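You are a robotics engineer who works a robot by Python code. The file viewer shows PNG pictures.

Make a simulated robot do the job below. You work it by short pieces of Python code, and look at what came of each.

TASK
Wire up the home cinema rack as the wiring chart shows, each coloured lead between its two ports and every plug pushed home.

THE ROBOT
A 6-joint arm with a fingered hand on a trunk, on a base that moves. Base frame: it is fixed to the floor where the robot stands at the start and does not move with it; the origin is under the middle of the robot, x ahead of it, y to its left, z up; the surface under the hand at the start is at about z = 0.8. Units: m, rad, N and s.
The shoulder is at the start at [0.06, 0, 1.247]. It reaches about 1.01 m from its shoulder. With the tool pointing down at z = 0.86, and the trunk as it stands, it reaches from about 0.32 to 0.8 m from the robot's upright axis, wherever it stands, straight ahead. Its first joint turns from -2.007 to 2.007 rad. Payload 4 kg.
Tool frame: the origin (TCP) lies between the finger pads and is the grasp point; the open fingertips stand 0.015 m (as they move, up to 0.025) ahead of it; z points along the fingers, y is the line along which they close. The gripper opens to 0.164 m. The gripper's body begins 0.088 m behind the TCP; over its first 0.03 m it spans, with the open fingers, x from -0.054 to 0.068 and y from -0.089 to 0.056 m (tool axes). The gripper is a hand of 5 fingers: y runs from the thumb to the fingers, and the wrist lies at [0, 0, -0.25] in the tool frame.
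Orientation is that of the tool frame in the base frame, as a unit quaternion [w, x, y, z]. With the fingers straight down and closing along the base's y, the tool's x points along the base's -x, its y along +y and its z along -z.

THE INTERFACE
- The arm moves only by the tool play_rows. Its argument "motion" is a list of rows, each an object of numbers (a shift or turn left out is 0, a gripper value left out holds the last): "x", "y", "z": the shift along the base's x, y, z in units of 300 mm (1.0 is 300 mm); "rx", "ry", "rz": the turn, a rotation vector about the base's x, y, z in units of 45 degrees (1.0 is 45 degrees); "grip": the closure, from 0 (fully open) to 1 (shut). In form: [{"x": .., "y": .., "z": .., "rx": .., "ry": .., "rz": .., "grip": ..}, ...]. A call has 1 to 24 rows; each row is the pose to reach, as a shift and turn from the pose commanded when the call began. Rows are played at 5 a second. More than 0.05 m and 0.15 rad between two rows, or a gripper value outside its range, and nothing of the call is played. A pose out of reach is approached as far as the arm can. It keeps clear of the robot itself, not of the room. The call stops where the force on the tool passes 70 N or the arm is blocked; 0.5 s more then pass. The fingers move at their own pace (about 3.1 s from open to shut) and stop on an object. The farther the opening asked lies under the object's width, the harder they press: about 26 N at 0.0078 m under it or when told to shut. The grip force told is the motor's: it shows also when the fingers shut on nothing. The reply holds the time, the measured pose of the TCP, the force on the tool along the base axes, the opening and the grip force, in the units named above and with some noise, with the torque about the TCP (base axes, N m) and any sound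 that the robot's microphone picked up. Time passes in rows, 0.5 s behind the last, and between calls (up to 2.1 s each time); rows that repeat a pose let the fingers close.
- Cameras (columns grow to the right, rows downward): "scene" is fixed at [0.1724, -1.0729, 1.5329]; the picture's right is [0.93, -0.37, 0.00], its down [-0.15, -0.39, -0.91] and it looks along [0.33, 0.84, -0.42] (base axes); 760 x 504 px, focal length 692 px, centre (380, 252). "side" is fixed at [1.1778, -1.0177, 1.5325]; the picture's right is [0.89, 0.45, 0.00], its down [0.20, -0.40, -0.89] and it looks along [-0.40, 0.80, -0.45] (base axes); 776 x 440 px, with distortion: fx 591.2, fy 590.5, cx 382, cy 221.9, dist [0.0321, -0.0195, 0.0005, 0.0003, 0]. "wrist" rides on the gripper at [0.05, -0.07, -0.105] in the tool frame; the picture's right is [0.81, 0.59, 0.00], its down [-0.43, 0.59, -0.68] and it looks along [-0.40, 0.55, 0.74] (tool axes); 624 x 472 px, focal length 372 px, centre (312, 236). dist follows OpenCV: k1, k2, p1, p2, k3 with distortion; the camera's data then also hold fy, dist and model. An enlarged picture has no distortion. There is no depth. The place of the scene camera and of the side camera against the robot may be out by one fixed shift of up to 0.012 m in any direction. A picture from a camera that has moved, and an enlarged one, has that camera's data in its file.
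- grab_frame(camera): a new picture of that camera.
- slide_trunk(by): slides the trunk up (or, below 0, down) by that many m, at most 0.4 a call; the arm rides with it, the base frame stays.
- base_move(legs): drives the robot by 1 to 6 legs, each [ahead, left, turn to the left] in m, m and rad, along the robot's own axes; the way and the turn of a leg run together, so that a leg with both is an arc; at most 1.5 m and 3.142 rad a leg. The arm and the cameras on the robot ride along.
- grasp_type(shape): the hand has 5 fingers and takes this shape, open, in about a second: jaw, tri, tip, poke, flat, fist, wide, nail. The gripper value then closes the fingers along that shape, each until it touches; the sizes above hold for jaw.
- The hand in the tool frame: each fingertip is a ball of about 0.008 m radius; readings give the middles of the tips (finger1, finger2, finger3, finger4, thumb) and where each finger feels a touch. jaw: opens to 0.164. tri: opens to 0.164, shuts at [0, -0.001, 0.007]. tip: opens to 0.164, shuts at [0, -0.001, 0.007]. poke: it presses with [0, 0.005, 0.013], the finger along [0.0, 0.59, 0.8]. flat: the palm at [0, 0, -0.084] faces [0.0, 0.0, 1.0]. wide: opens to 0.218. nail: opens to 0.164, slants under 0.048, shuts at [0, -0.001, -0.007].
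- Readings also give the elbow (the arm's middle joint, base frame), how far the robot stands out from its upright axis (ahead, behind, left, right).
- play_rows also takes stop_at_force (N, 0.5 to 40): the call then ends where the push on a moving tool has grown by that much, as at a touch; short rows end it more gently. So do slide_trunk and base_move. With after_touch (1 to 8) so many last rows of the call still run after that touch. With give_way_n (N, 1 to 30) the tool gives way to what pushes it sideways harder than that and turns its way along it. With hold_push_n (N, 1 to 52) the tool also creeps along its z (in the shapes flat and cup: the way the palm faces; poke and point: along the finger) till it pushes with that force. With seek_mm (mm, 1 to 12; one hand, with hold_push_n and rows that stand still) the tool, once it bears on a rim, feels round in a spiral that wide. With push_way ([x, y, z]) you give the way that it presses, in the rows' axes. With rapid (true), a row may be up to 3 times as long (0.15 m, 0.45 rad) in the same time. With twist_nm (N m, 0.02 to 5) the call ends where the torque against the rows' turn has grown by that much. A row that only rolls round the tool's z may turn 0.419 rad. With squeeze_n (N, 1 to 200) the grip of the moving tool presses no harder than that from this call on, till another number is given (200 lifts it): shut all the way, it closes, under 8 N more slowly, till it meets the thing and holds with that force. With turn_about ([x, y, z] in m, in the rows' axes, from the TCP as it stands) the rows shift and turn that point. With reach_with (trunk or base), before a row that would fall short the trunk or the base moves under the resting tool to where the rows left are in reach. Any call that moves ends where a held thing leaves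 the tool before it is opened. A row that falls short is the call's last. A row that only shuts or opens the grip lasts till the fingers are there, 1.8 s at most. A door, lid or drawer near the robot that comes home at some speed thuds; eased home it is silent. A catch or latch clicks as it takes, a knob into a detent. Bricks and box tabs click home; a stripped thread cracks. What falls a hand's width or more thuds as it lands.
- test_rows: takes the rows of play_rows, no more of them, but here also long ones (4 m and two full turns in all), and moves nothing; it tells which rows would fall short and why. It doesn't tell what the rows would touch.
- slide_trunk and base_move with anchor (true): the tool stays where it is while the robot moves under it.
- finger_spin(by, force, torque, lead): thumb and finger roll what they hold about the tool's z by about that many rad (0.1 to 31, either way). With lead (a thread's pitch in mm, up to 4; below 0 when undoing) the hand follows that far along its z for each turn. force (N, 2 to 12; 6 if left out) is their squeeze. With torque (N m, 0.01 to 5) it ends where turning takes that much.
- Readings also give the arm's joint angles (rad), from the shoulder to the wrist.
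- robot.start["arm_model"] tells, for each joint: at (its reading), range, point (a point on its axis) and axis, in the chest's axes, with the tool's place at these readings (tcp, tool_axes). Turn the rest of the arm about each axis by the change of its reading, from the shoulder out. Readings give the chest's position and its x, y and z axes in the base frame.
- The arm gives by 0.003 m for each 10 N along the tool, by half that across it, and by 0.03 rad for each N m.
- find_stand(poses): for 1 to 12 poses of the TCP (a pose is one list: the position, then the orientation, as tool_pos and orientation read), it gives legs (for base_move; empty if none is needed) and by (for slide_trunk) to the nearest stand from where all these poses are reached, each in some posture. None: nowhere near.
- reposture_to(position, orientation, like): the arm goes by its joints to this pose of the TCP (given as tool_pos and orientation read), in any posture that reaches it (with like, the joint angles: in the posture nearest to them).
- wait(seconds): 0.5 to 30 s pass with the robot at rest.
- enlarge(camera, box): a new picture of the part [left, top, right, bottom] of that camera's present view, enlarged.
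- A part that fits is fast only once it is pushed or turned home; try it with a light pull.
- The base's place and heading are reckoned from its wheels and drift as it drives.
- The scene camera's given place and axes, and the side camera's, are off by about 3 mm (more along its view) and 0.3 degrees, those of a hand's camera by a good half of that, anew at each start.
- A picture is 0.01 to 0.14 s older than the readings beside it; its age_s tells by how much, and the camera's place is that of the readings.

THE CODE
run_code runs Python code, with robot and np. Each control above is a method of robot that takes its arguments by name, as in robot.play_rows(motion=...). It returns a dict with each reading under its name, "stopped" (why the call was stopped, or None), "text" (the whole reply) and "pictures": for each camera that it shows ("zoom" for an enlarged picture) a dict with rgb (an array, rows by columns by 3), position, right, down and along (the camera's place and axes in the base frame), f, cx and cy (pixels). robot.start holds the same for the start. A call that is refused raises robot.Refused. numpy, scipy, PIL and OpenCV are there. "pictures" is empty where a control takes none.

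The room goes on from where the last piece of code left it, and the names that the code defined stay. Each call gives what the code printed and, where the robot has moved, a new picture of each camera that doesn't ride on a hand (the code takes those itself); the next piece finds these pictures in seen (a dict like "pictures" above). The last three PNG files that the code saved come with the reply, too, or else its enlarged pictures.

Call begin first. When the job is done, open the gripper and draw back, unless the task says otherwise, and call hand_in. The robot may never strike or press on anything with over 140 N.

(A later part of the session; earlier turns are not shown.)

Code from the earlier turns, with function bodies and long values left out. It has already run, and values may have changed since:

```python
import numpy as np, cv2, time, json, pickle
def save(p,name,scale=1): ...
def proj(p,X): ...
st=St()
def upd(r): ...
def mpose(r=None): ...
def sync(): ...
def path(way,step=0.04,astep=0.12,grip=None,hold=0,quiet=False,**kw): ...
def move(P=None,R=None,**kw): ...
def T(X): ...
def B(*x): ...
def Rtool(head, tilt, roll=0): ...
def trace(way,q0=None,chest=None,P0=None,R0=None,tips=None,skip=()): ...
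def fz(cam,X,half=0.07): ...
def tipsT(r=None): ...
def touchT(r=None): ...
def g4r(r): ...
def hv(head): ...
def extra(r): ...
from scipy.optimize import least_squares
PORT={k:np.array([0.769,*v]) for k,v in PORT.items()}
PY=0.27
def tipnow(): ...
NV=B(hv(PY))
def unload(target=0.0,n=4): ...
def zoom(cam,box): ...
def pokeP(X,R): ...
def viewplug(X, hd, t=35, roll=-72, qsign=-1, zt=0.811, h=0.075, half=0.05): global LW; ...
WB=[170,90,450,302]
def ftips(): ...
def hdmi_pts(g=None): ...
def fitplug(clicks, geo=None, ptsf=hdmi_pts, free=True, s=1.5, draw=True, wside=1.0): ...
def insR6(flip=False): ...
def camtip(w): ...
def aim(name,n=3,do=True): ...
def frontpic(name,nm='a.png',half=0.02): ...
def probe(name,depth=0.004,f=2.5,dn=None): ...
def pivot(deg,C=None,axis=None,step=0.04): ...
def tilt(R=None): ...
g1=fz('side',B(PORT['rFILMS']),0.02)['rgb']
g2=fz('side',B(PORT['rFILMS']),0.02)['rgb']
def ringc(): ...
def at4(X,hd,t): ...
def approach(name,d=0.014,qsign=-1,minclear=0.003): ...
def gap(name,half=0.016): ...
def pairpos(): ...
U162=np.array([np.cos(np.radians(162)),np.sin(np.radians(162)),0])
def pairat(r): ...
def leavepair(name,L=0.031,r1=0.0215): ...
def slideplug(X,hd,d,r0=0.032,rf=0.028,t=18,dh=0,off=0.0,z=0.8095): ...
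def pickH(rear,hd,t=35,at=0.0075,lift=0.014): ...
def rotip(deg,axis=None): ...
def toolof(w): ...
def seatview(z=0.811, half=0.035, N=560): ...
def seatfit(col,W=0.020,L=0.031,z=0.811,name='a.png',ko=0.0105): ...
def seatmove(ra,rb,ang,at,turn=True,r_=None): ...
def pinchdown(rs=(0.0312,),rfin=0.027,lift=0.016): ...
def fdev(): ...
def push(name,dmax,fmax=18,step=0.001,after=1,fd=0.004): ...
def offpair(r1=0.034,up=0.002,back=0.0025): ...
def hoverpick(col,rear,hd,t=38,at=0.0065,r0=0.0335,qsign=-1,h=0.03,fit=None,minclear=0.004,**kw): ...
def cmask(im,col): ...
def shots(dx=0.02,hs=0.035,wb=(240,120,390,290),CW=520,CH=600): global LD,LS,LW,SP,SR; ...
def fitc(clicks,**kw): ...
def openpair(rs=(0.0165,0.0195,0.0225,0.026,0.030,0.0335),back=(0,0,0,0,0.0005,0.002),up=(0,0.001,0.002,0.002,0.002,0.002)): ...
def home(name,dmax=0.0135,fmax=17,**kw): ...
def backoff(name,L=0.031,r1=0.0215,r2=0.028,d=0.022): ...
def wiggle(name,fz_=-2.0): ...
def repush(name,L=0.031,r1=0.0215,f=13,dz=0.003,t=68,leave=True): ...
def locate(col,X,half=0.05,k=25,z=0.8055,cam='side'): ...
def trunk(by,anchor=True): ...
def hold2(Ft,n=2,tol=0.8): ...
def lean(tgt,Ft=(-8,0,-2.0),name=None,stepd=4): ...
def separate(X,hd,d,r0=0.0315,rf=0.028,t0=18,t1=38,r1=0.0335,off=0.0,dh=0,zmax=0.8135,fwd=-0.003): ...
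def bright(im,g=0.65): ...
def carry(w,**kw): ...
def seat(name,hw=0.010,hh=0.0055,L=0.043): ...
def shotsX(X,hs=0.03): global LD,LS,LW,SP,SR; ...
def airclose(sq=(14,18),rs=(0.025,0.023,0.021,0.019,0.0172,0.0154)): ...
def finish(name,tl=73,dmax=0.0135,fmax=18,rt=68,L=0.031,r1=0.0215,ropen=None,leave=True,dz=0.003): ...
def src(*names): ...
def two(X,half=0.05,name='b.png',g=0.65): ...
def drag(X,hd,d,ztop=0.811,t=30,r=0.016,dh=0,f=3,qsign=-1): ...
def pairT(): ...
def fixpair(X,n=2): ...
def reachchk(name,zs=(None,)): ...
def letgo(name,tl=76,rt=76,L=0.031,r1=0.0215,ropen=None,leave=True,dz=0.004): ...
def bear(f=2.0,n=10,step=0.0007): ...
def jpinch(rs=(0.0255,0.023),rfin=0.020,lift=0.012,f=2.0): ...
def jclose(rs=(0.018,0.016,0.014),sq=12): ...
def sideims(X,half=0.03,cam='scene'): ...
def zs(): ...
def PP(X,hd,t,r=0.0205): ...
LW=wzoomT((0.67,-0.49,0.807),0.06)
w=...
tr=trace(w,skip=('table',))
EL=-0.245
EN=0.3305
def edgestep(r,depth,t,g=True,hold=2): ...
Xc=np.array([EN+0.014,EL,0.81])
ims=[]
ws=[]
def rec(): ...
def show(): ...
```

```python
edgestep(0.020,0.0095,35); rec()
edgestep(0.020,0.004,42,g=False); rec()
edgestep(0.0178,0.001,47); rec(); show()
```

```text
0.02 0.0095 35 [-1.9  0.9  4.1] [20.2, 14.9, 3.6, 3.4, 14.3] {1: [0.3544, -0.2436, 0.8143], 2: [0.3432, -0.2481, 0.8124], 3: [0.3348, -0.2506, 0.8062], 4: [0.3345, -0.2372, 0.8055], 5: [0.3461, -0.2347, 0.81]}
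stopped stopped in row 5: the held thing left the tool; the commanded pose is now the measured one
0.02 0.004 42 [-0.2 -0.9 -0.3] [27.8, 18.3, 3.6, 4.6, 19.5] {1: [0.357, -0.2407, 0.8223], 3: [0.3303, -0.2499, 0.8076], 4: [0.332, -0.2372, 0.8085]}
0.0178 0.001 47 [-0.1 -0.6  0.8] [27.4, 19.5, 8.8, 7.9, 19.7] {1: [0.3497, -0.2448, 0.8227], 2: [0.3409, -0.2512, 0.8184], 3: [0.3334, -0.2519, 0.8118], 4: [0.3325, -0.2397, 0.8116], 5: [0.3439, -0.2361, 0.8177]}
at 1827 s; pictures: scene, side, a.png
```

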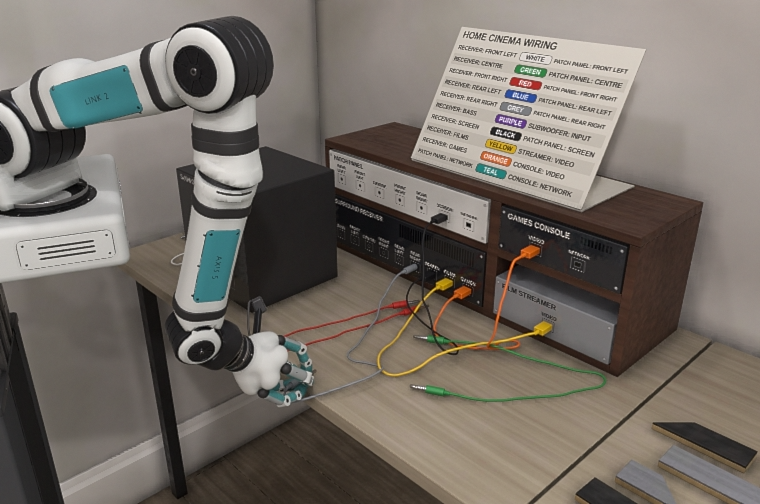

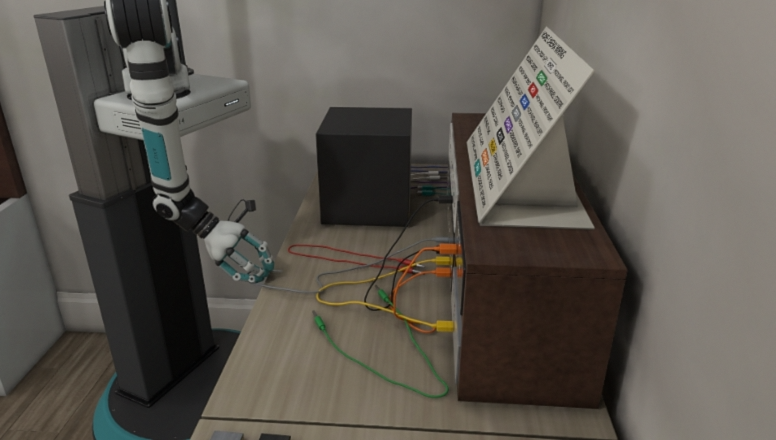

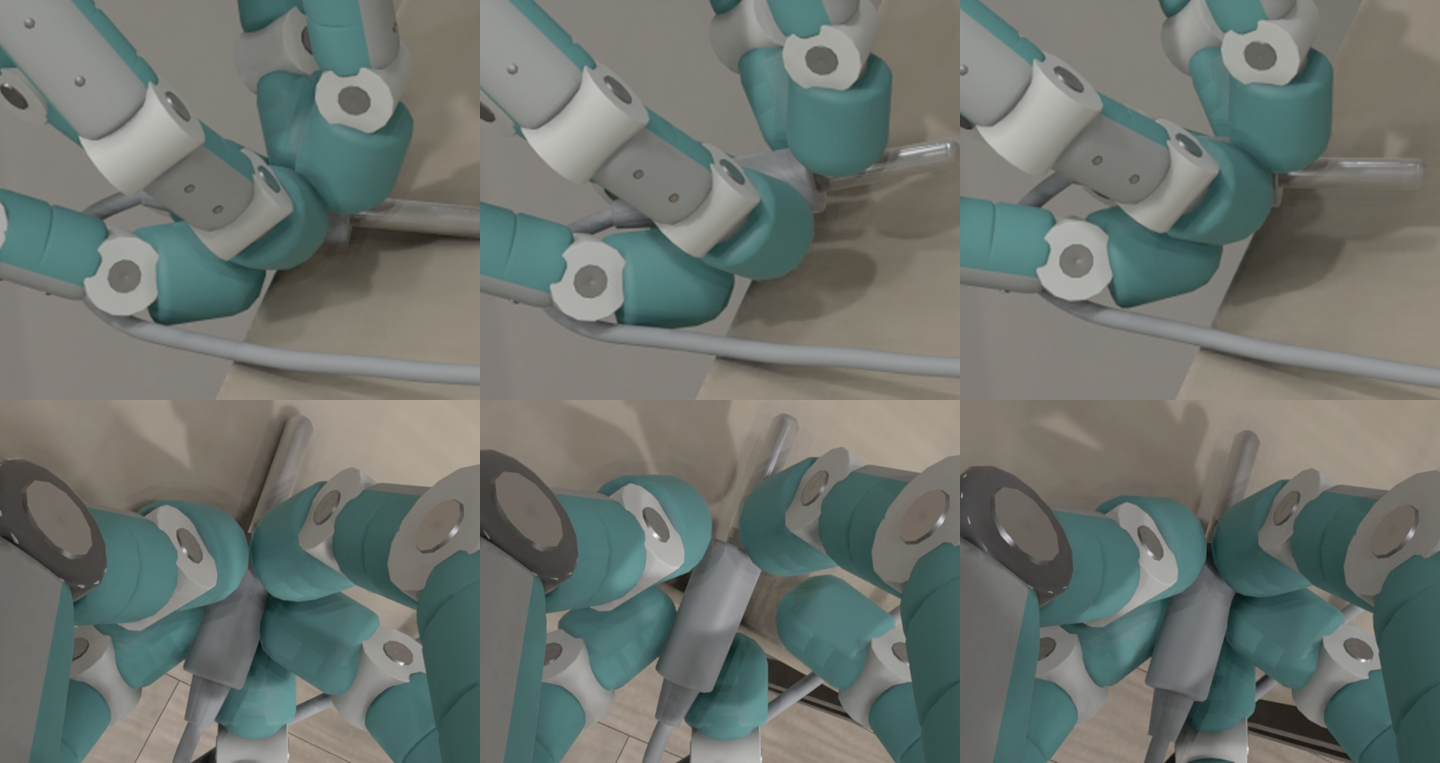

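```python
r=upd(robot.play_rows(motion=[{'grip':1.0}]*4,squeeze_n=15)); print(r['opening'],r['grip_force'],list(touchT()),ftips()); rec()
r=move(st.P+[0,0,0.03],step=0.006,hold=2,quiet=True); print(r['stopped'],list(touchT()))
Xc=Xc+[0,0,0.03]
r=upd(robot.play_rows(motion=[{'grip':1.0}]*4,squeeze_n=26)); print(r['opening'],r['grip_force'],list(touchT()),ftips()); rec()
r=upd(robot.wait(seconds=4)); print(r['opening'],r['grip_force'],touchT(),ftips()); rec(); show()
```

```text
0.0185 10.6 [1, 2, 3, 4, 5] [[14.2, -3.1, 5.5], [7.7, 8.9, 4.8], [-6.8, 12.0, 5.0], [-12.7, -6.4, 4.6], [0.1, -14.1, 4.0]]
None [1, 2, 3, 4, 5]
0.0182 18.3 [1, 2, 3, 4, 5] [[12.2, -3.6, 4.5], [6.5, 9.3, 3.3], [-6.2, 11.3, 4.9], [-12.7, -6.4, 4.6], [0.4, -13.3, 5.4]]
0.0182 18.6 {1: [0.345, -0.2439, 0.8539], 2: [0.3384, -0.2493, 0.8498], 3: [0.3314, -0.2481, 0.8445], 4: [0.331, -0.238, 0.8439], 5: [0.3402, -0.2345, 0.8494]} [[12.2, -3.6, 4.5], [6.5, 9.3, 3.3], [-6.2, 11.3, 4.9], [-12.7, -6.4, 4.6], [0.4, -13.3, 5.4]]
at 1834 s; pictures: scene, side, a.png
```

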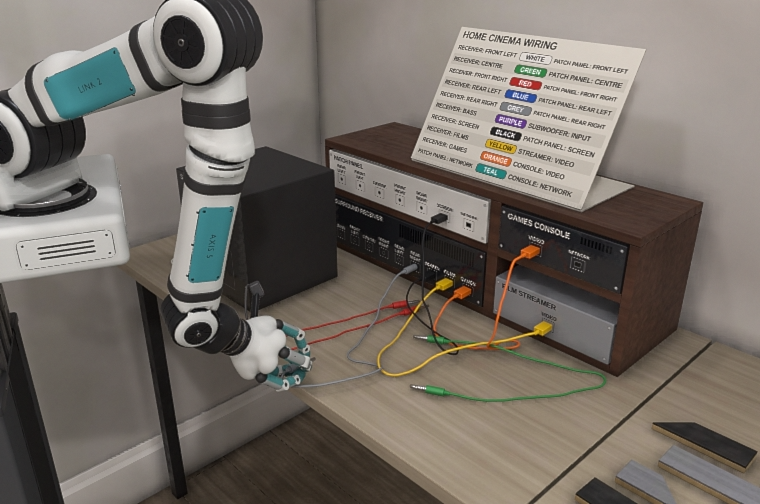

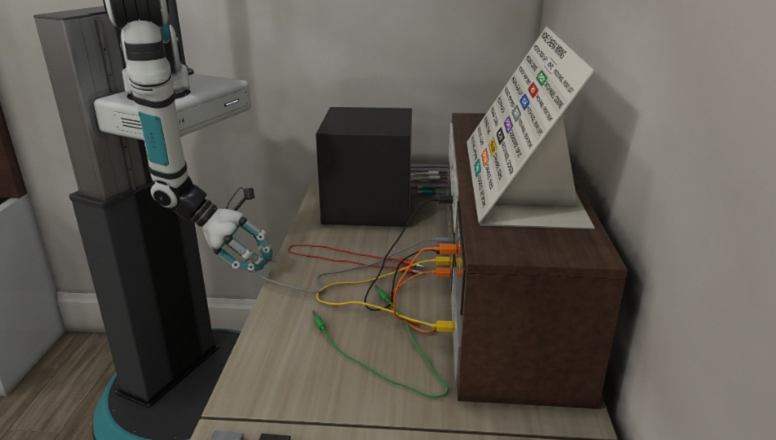

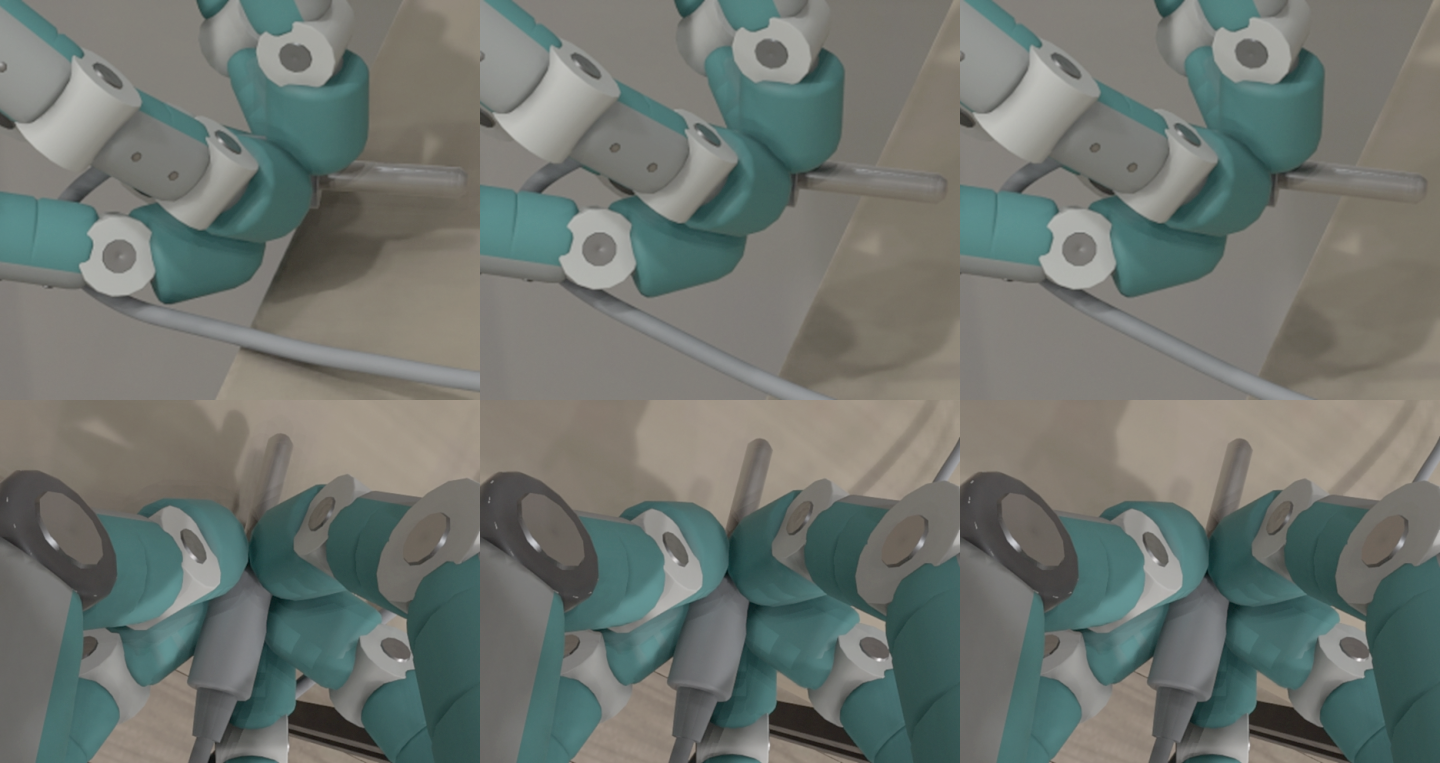

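```python
def jack_pts(g):
    pl,bl,rl=g
    return {'t':np.zeros(3),'f':np.array([-pl,0,0.]),'r':np.array([-pl-bl,0,0.]),'e':np.array([-pl-bl-rl,0,0.])}
JG=np.array([0.030,0.0315,0.011])
def jshots(hs=0.04,wb=(230,85,400,330),dx=0.028):
    global LS,LD,LW,SP,SR
    SP,SR=st.P.copy(),st.R.copy(); st.f0=np.array(st.r['fingertips'])
    X=SP+SR@np.array([0.01,-0.005,dx]); LS=fz('scene',X,hs); LD=fz('side',X,hs)
    cx,cy=(wb[0]+wb[2])/2,(wb[1]+wb[3])/2; h=(wb[3]-wb[1])/2; LW=zoom('wrist',[cx-h*1.322,cy-h,cx+h*1.322,cy+h])
    st.crop={'w':(280,0,0),'d':(330,0,380),'s':(330,40,920)}; ims=[]
    for c,p,W in (('w',LW,380),('d',LD,540),('s',LS,500)):
        im=cv2.resize(p['rgb'],None,fx=1.5,fy=1.5,interpolation=cv2.INTER_CUBIC); x0,y0,_=st.crop[c]; im=im[y0:y0+660,x0:x0+W]
        ims.append(np.pad(bright(im,0.7),((0,660-im.shape[0]),(0,0),(0,0))))
    st.comp=np.hstack(ims); save(st.comp,'a.png')
def fitj(clicks,geo=None,s=1.5,Rt=0.0026,free=False):
    # 'T': far end of the pin's outline; 'f','r','e': centres of front face, rear face, relief end; 'a','a2'..: points on the axis
    geo=JG if geo is None else np.array(geo); cams={'w':LW,'d':LD,'s':LS}
    cl={c:{n:np.array((u-st.crop[c][2]+st.crop[c][0],v+st.crop[c][1]))/s for n,(u,v) in d.items()} for c,d in clicks.items()}
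    def unpack(x): return SP+x[:3],B(np.cos(x[3])*np.cos(x[4]),np.sin(x[3])*np.cos(x[4]),np.sin(x[4])),geo+x[9:]
    def pp(x,c,X):
        k=cams[c]['f']/((X-cams[c]['position'])@cams[c]['along']); uv=proj(cams[c],X)
        return uv+(x[5:7]*k if c=='d' else x[7:9]*k if c=='s' else 0),k
    def res(x):
        P,d,g=unpack(x); o=[]; M=jack_pts(g)
        for c,dd in cl.items():
            ua,k=pp(x,c,P-d*Rt); ub,_=pp(x,c,P-d*0.05); t=(ua-ub)/np.linalg.norm(ua-ub)
            for n,uv in dd.items():
                if n=='T': e=(uv-ua-t*Rt*k)/k; o+=[(e@t)/0.0003,(e[0]*t[1]-e[1]*t[0])/0.00015]
                elif n[0]=='a': e=(uv-ua)/k; o.append((e[0]*t[1]-e[1]*t[0])/0.0002)
                else: u,k2=pp(x,c,P+d*M[n][0]); e=(uv-u)/k2; o+=[(e@t)/0.0006,(e[0]*t[1]-e[1]*t[0])/0.00025]
        return np.r_[o,x[5:9]/0.001,x[9:]/(0.004 if free else 1e-5)]
    x0=np.zeros(12); x0[:3]=SR@np.array([0.015,-0.01,0.045]); x0[3]=np.arctan2(T(SR[:,2])[1],T(SR[:,2])[0])
    f=least_squares(res,x0,x_scale=np.r_[[1e-3]*3,[0.02]*2,[1e-3]*7],loss='soft_l1'); x=f.x; P,d,g=unpack(x); sd=np.sqrt(np.diag(np.linalg.inv(f.jac.T@f.jac)))
    st.tip=SR.T@(P-SP); st.d=SR.T@d; y=np.cross(-U162,st.d); y/=np.linalg.norm(y); st.Rp=np.stack([st.d,y,np.cross(st.d,y)],1)
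    Rc=np.stack([LW['right'],LW['down'],LW['along']],1); st.tipc=Rc.T@(P-LW['position']); st.Rpc=Rc.T@SR@st.Rp; st.geo=g; st.ptsf=jack_pts
    print('tip T',T(P),'tool',st.tip,'d',st.d,'yaw,pitch',np.degrees(x[3:5]).round(1),'sd',(sd[:3]*1000).round(2),np.degrees(sd[3:5]).round(1))
    print('geo',(g*1000).round(1),'camshift',(x[5:9]*1000).round(1),'res',np.abs(f.fun).max().round(1),np.sqrt((f.fun**2).mean()).round(2),'ins tilt',round(tilt(insR6()),1))
    ft=np.array(st.r['fingertips']); print('tips behind pin tip',(((st.tip-ft)@st.d)*1000).round(1))
carry([(B(0.42,-0.22,0.88),Rtool(0,52,-72)),(B(0.52,-0.16,0.92),Rtool(0,54,-72)),(B(0.61,-0.126,0.95),Rtool(0,55,-72))],step=0.02,astep=0.07,hold=3,minclear=0.008)
print(list(touchT()),ftips(),st.r['mean force']); jshots()
```

```text
[1, 2, 3, 4, 5] [[12.2, -3.6, 4.5], [6.0, 8.0, 3.2], [-6.4, 10.7, 4.7], [-11.7, -5.2, 5.1], [0.4, -13.3, 5.4]] [0.44, -0.39, -0.28]
at 1840 s; pictures: scene, side, a.png
```

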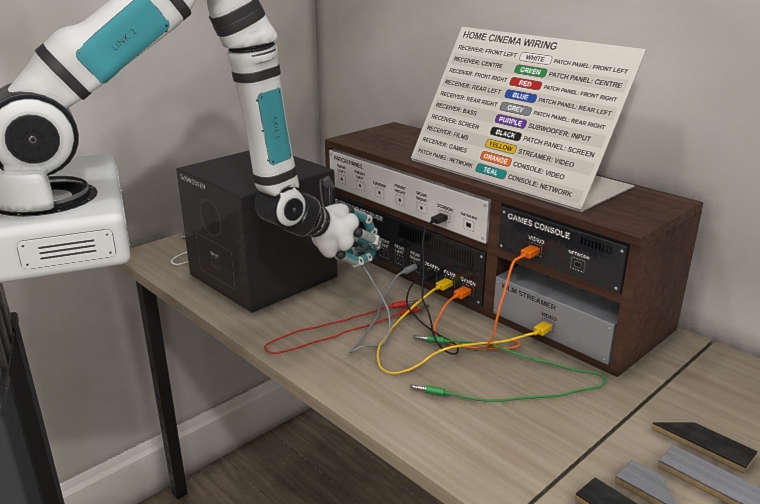

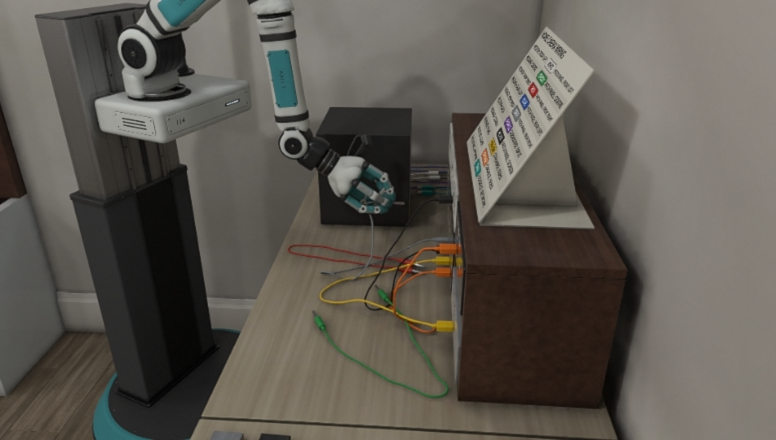

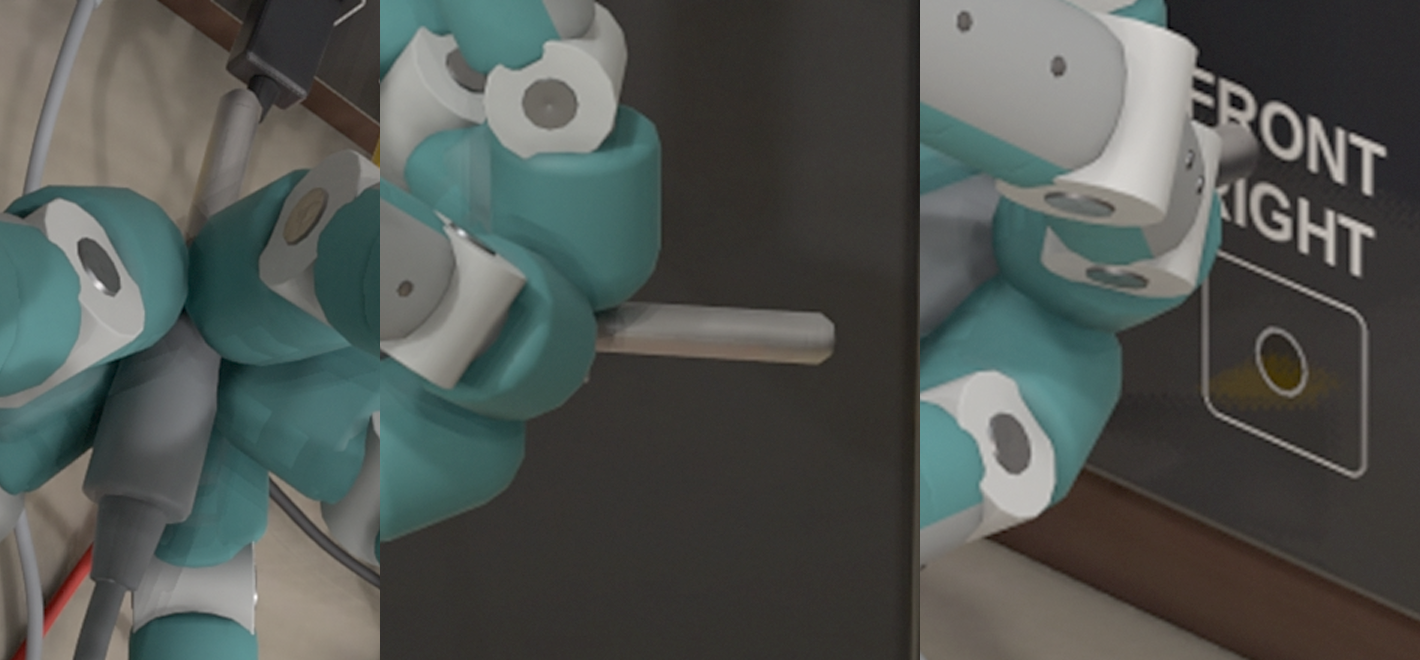

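```python
fitj({'w':{'T':(245,88),'a':(219,190),'r':(135,507),'e':(112,584)},'d':{'T':(835,339),'a':(650,329)},'s':{'T':(1257,141)}})
reachchk('pRR')
approach('pRR',d=0.012); m=aim('pRR',n=2); frontpic('pRR')
```

```text
tip T [ 0.657  -0.1196  0.944 ] tool [ 0.019  -0.0129  0.042 ] d [ 0.4722 -0.2403  0.8481] yaw,pitch [ 4.7 -3.3] sd [0.48 0.21 0.61] [0.3 0.6]
geo [30.  31.5 11. ] camshift [ 0.1  0.4  0.7 -0.6] res 1.5 0.48 ins tilt 58.6
tips behind pin tip [37.2 44.  49.2 47.6 39.7]
None [[(0.48, -1), (-0.17, 1)], [(0.62, -1), (-0.18, 1)]]
tilt 58.6 tip [-11.3   0.3  -0.9]
aim dn,dl,dz [[12.8, -0.8, -0.9], [12.8, -0.9, -0.9]] score 0.79 size [27.79 21.76]
at 1845 s; pictures: scene, side, a.png
```

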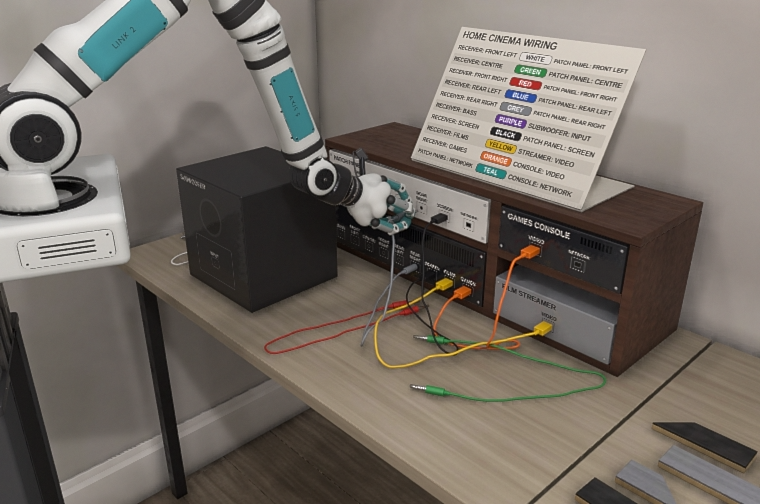

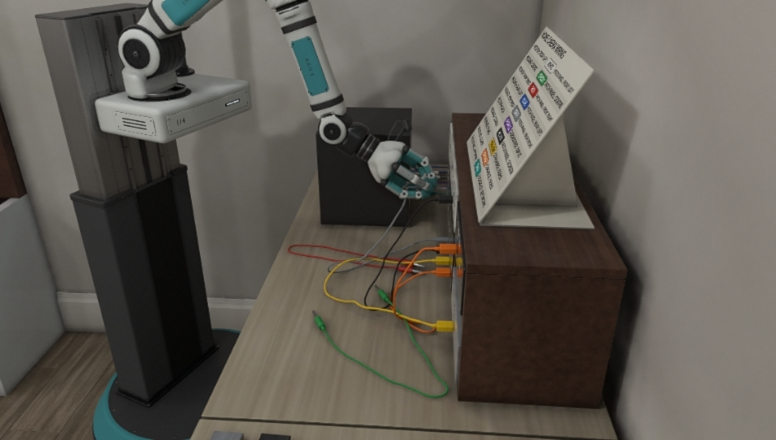

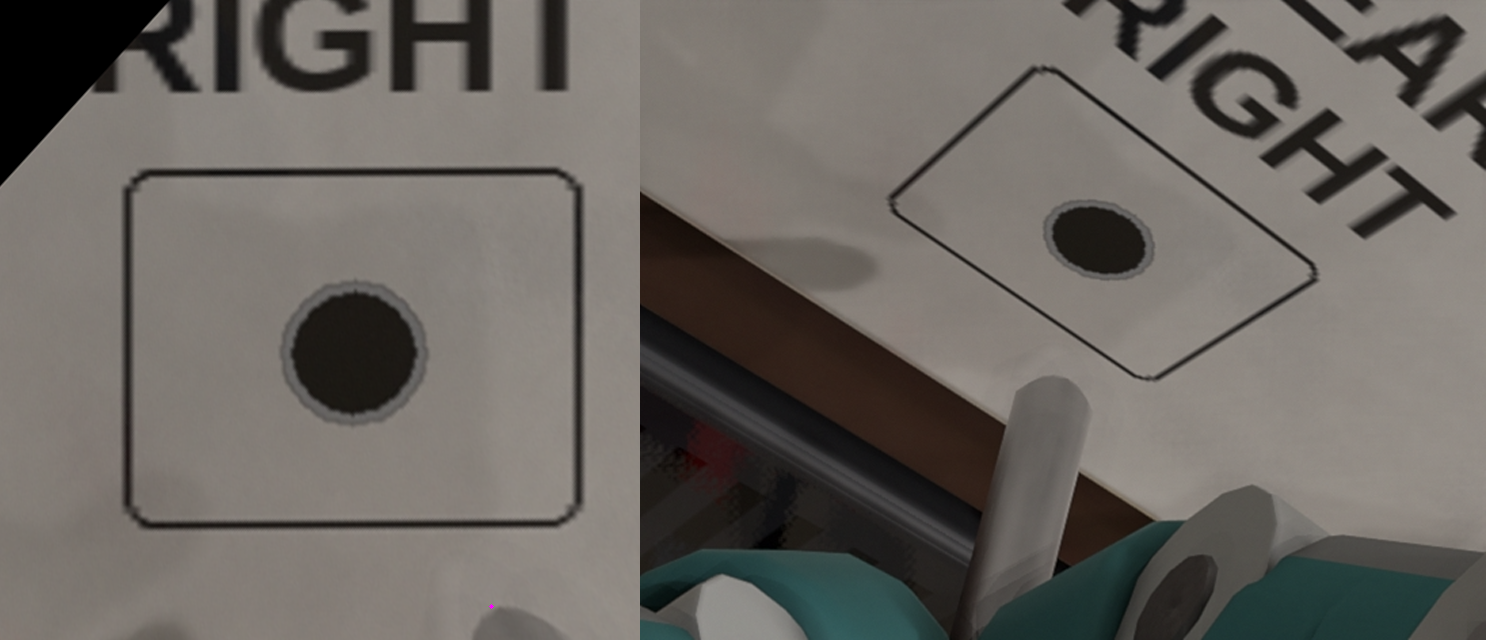

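```python
ok=probe('pRR',depth=0.006,f=3.0); frontpic('pRR'); print(ok,list(touchT()))
```

```text
-3.0 [-0.3  0.3 -0.1] [] | -2.0 [-0.1 -0.2 -0.6] [] | -1.0 [ 0.1 -0.3 -0.3] [] | -0.0 [-0.6 -0.3 -0.2] [] | 1.0 [-0.9  0.2 -0. ] [] | 2.0 [-0.8 -0.2  0.1] [] | 3.0 [-1.6 -0.2  0.2] [] | 4.0 [-2.2  0.5  1.8] [] | 5.0 [-2.8  1.   2.9] [] | 6.0 [-2.2  0.8  2. ] [] | free
True [1, 2, 3, 4, 5]
at 1853 s; pictures: scene, side, a.png
```

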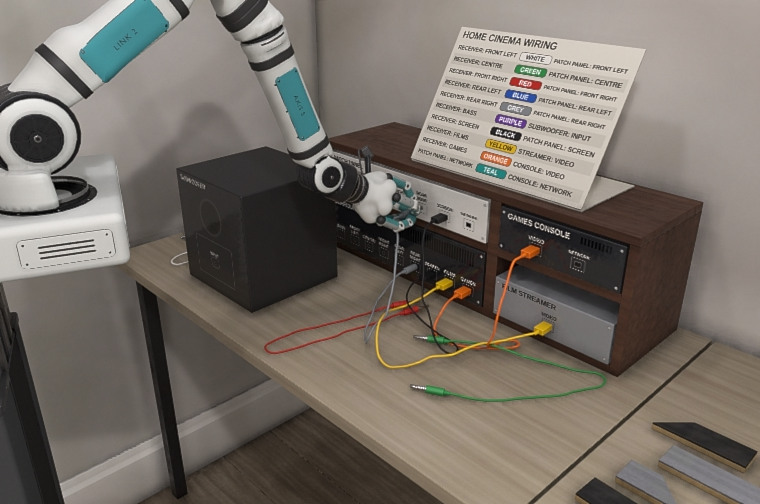

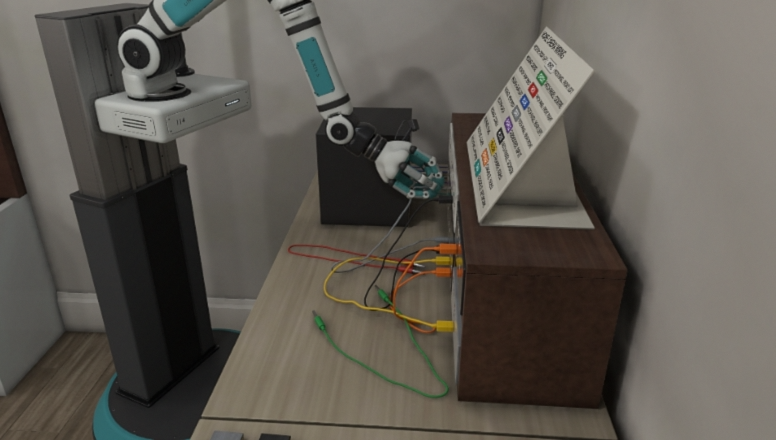

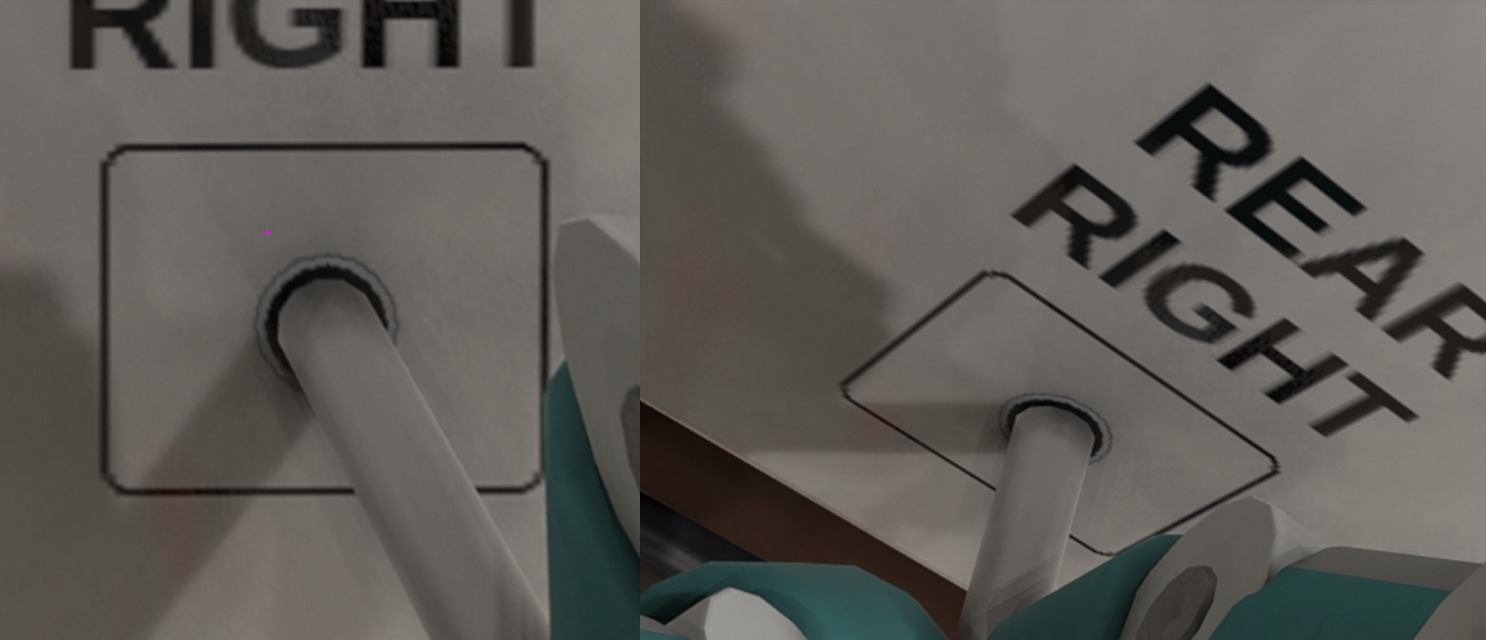

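```python
def jfeed(name,dmax=0.036,fmax=17,step=0.0015,after=2,fd=0.005,verbose=True):
    X=PORT[name]; heard=None; o=[]; F=T(st.r.get('mean force',st.r['force'])); why=''
    for i in range(60):
        e0=tipnow()-X; s=step if e0[0]<0.02 else 0.001
        lat=np.clip(np.array([0,F[1],F[2]])/3500,-0.0008,0.0008)*(np.abs([0,F[1],F[2]])>0.8)
        r=move(st.P+NV*s+B(lat),hold=2,quiet=True); F=T(r['mean force']); e=tipnow()-X; ex=extra(r)
        o.append('%.1f %s%s'%(e[0]*1000,F.round(1).tolist(),ex if ex else ''))
        if any('snap' in s or 'click' in s for s in ex) and heard is None: heard=i
        if heard is not None and i>=heard+after: why='snap'; break
        tp=[k for k,v in touchT().items() if v[0]>X[0]-0.0022 and np.hypot(v[1]-X[1],v[2]-X[2])>0.0095]
        if tp: why='panel %s'%tp; break
        if -F[0]>fmax or e[0]>dmax or fdev()>fd or np.hypot(F[1],F[2])>7: why='limit fdev %.1f'%(fdev()*1000); break
    print(' | '.join(o if verbose else o[-8:]),why); return heard is not None
ok=jfeed('pRR'); print(ok,touchT()); save(gap('pRR',0.028),'a.png')
```

```text
8.0 [-1.7, 0.6, 2.0] | 10.2 [-1.9, 0.8, 2.1] | 10.7 [-1.0, 1.3, 0.6] | 11.4 [-1.1, 0.5, 1.0] | 11.8 [-2.3, 0.5, 0.7] | 13.1 [-4.2, 0.3, 1.0] | 16.4 [-3.2, 0.1, 1.9] | 16.8 [-3.6, 0.4, 0.3] | 17.3 [-4.1, 0.3, 0.2] | 17.7 [-5.4, 1.6, -1.1] | 19.5 [-7.1, 0.2, 0.5] | 19.9 [-8.5, -0.6, -0.2] | 21.7 [-10.2, -0.2, -0.3] | 22.0 [-11.5, -0.9, 0.1] | 21.9 [-12.4, 0.2, 0.2] | 22.3 [-12.8, 0.0, 0.7] | 25.4 [-9.9, 0.2, -0.2] | 27.9 [-10.4, 0.0, 0.0] | 27.8 [-9.5, 0.4, 1.3] | 28.7 [-10.2, -0.0, 0.6] | 29.0 [-10.1, 0.5, 0.5] | 29.1 [-11.9, -0.1, 0.4] | 29.2 [-13.8, 0.1, 0.4] | 29.3 [-16.4, 0.4, 0.8] | 29.3 [-15.9, -0.2, 1.1] | 28.5 [-18.5, -0.2, 1.4] limit fdev 3.1
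False {1: [0.7579, -0.13, 0.9984], 2: [0.7507, -0.1346, 0.9938], 3: [0.747, -0.1352, 0.9871], 4: [0.7478, -0.1227, 0.9857], 5: [0.7556, -0.1216, 0.9936]}
at 1872 s; pictures: scene, side, a.png
```

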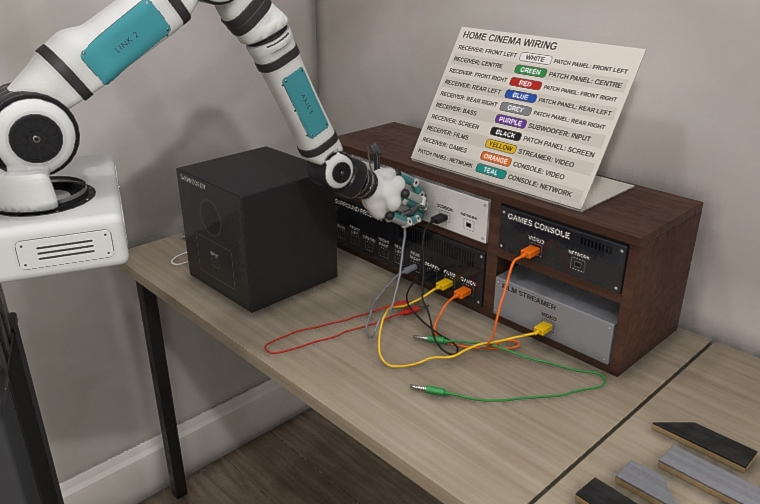

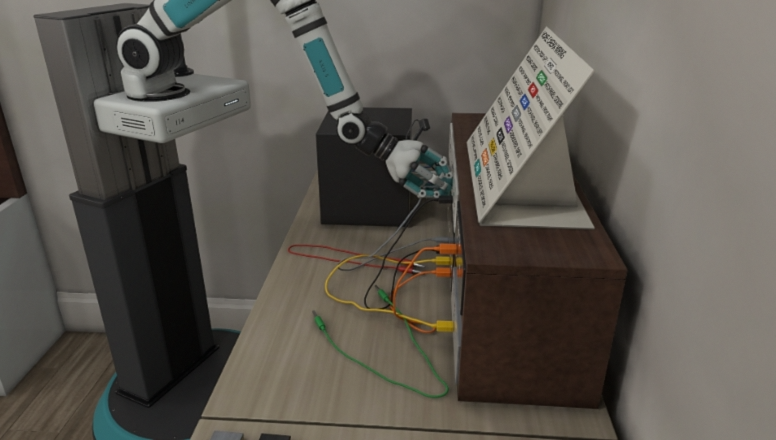

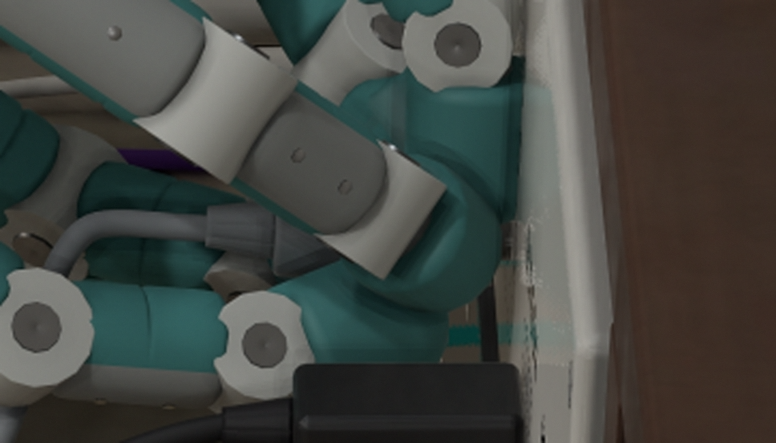

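```python
def regrip(name,back=0.008,r1=0.0195,sq=26):
    print('unload',unload().round(1)); P0=st.P.copy()
    r=upd(robot.play_rows(motion=[{'grip':g4r(r1)}]*2,squeeze_n=200)); print(r['opening'],T(r['force']).round(1),list(touchT()))
    r=move(P0-NV*back,step=0.003,hold=2,quiet=True); print(r['opening'],T(r['mean force']).round(1),list(touchT())); g=gap(name,0.028)
    r=upd(robot.play_rows(motion=[{'grip':1.0}]*3,squeeze_n=12)); r=upd(robot.play_rows(motion=[{'grip':1.0}]*4,squeeze_n=sq)); print(r['opening'],r['grip_force'],T(r['mean force']).round(1),touchT())
    st.tip=st.tip+st.d*back; st.f0=np.array(st.r['fingertips']); return g
g1=regrip('pRR')
ok=jfeed('pRR',dmax=0.036,fmax=18); g2=gap('pRR',0.028); save(bright(np.hstack([g1,g2])),'a.png')
```

```text
unload [2.3 1.1 1.6]
0.0249 [-6.5 -1.7 -0.9] [1, 5]
Traceback (most recent call last):
  File "code240", line 7, in <module>
    g1=regrip('pRR')
  File "code240", line 4, in regrip
    r=move(P0-NV*back,step=0.003,hold=2,quiet=True); print(r['opening'],T(r['mean force']).round(1),list(touchT())); g=gap(name,0.028)
                                                                          ~^^^^^^^^^^^^^^
KeyError: 'mean force'
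at 1878 s; pictures: scene, side
```

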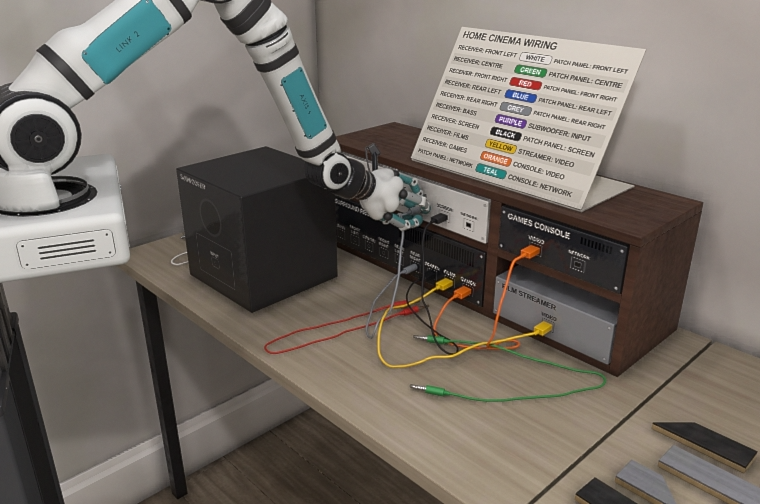

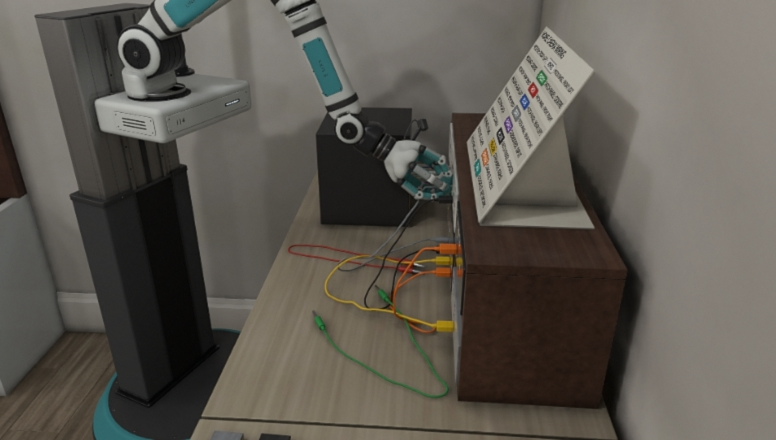

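```python
print(st.r['stopped'],T(st.P),tipnow()-PORT['pRR'])
def mv(P,R=None,**kw):
    kw.setdefault('quiet',True); kw.setdefault('hold',2); R=st.R.copy() if R is None else R; P=np.array(P)
    for i in range(3):
        r=path([(P,R)],**kw)
        if not(r['stopped'] and 'left the tool' in r['stopped']): break
    return r
def FT(r=None): r=r or st.r; return T(r['mean force'] if 'mean force' in r else r['force'])
X=PORT['pRR']; e=tipnow()-X; sync()
r=mv(st.P+B(0.0195-e[0],0,0),step=0.003); print(FT().round(1),touchT(),((tipsT()-X)*1000).round(1))
save(bright(np.hstack([gap('pRR',0.028)[:440],zoom('wrist',WB)['rgb'][:440]])),'a.png')
```

```text
stopped in row 2: the held thing left the tool; the commanded pose is now the measured one [ 0.7456 -0.1251  0.9942] [0.0255 0.0034 0.0003]
[-4.4  0.  -1.4] {1: [0.7678, -0.1242, 1.0109]} [[ -8.   -0.6  19.1]
 [-19.9 -19.3   7.7]
 [-30.5 -11.4 -12.4]
 [-28.3  11.9 -13.1]
 [-15.4  17.8   4.5]]
at 1881 s; pictures: scene, side, a.png
```

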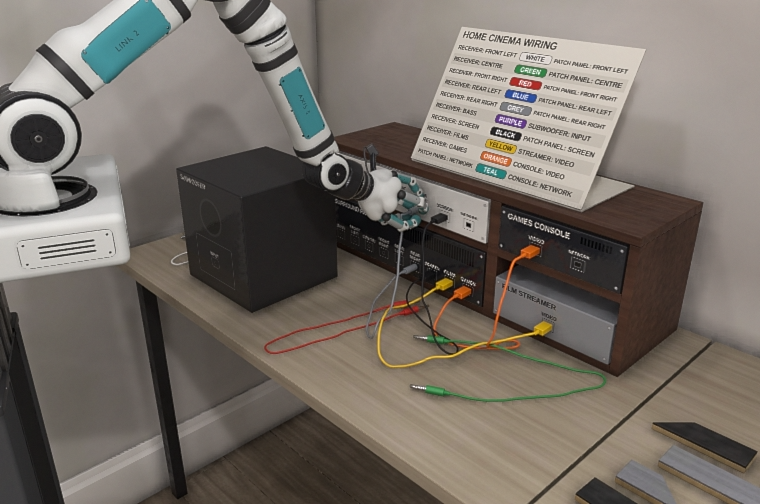

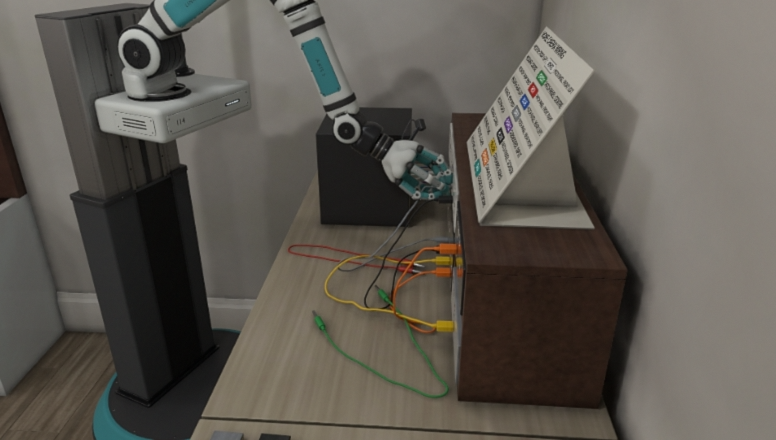

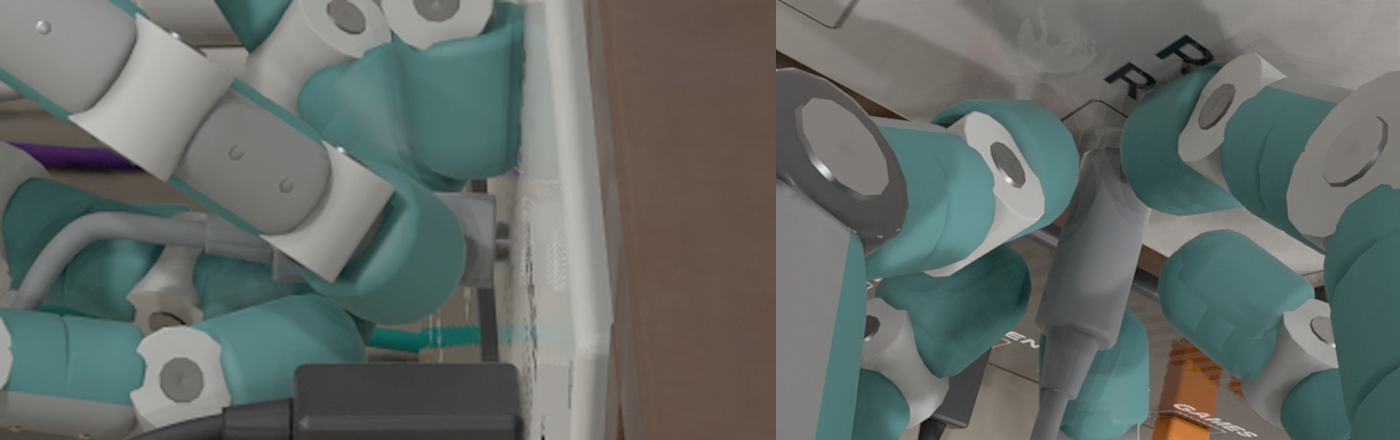

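```python
def gripat(name,dist,t=70,sq=26,dl=0,dz=0):
    X=PORT[name]; R=Rtool(PY,t,-72); C=B(X-hv(PY)*dist+[0,dl,dz]); P=C-R@np.array([0,0,0.005])
    mv(st.P-NV*0.003,step=0.003,hold=1); tr=trace([(P,R)]); print(tr['margin'],tr['clear'])
    if tr['margin']<0.02: raise Exception('range')
    mv(P,R,step=0.004,astep=0.05); e=T(P-mpose()[0]); print('off',(e*1000).round(1),FT().round(1),touchT())
    r=upd(robot.play_rows(motion=[{'grip':1.0}]*3,squeeze_n=10)); r=upd(robot.play_rows(motion=[{'grip':1.0}]*4,squeeze_n=sq)); print(r['opening'],r['grip_force'],FT().round(1),{k:((np.array(v)-X)*1000).round(1).tolist() for k,v in touchT().items()})
    st.f0=np.array(st.r['fingertips']); st.d=R.T@NV; return R
def setdepth(name,depth):
    P,R=mpose(); st.tip=R.T@(B(PORT[name]+hv(PY)*depth)-P)
gripat('pRR',0.0215); setdepth('pRR',0.0277)
ok=jfeed('pRR',dmax=0.036,fmax=18); save(bright(gap('pRR',0.028)),'a.png')
```

```text
0.48 {'rack': (0.003, 'tip'), 'chart': (0.046, 'knuckle'), 'pl_pSCR': (0.013, 'knuckle')}
off [-4.9 -0.1 -1.4] [0.1 0.  0.5] {}
0.0066 26.1 [0.4 0.2 0.9] {1: [-10.3, 0.0, 7.3], 2: [-12.9, -7.3, 3.3], 3: [-17.5, -5.4, -5.8], 4: [-18.0, 4.1, -5.1], 5: [-13.3, 5.3, 2.1]}
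27.7 [-0.8, 0.3, 1.5] | 27.8 [-2.9, -0.9, 1.4] | 27.9 [-4.5, -0.4, 0.4] | 28.0 [-7.5, -0.1, 0.3] | 28.0 [-8.2, 0.6, 0.5] | 27.8 [-9.6, 0.6, 2.6]['heard: snap'] | 28.3 [-10.3, 0.2, 1.0] | 29.0 [-10.9, -0.7, 1.3] snap
at 1892 s; pictures: scene, side, a.png
```

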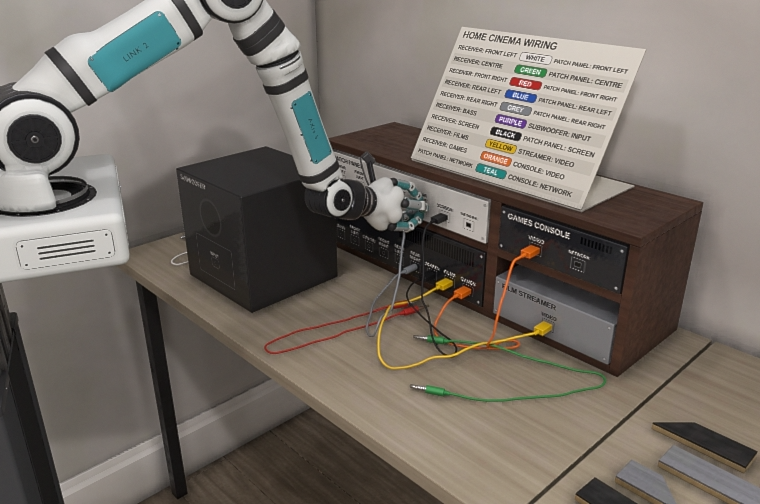

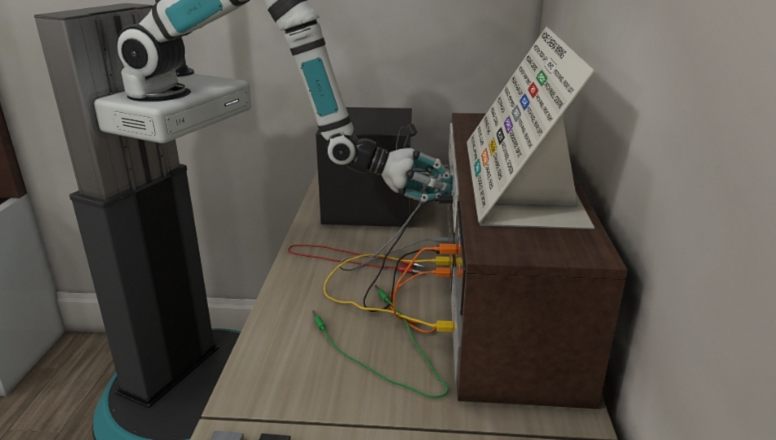

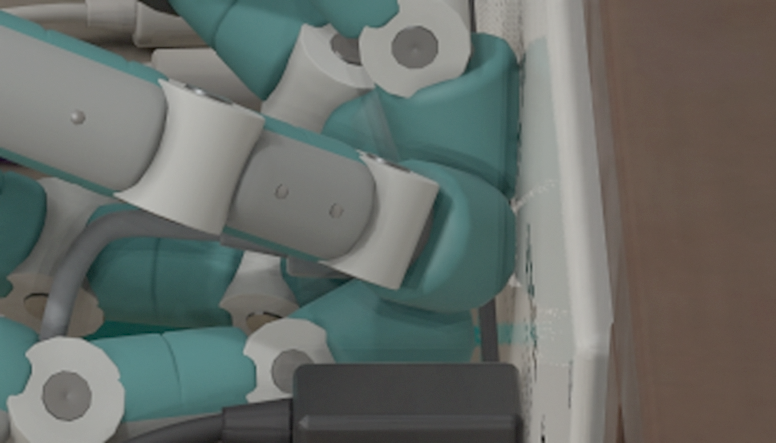

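```python
def jopen(name,back=0.010,r1=0.019):
    print('unload',unload(-1.0).round(1)); P0=st.P.copy()
    r=upd(robot.play_rows(motion=[{'grip':g4r(r1)}]*2,squeeze_n=200)); print(r['opening'],FT().round(1),list(touchT()),r['stopped'])
    if r['stopped']: sync(); P0=st.P.copy()
    r=mv(P0-NV*back,step=0.003); print(FT().round(1),list(touchT())); sync()
jopen('pRR'); print(((tipsT()-PORT['pRR'])*1000).round(1))
save(bright(gap('pRR',0.02)),'a.png')
```

```text
unload [0.  0.  1.4]
0.0234 [-3.  -1.  -1.3] [1, 2, 3, 4] None
[ 0.1 -0.2  0. ] []
[[-17.4  -0.1  17.5]
 [-23.1 -17.7   4.6]
 [-29.  -10.6 -15.5]
 [-28.8  11.2 -15.5]
 [-22.2  17.6   3.8]]
at 1901 s; pictures: scene, side, a.png
```

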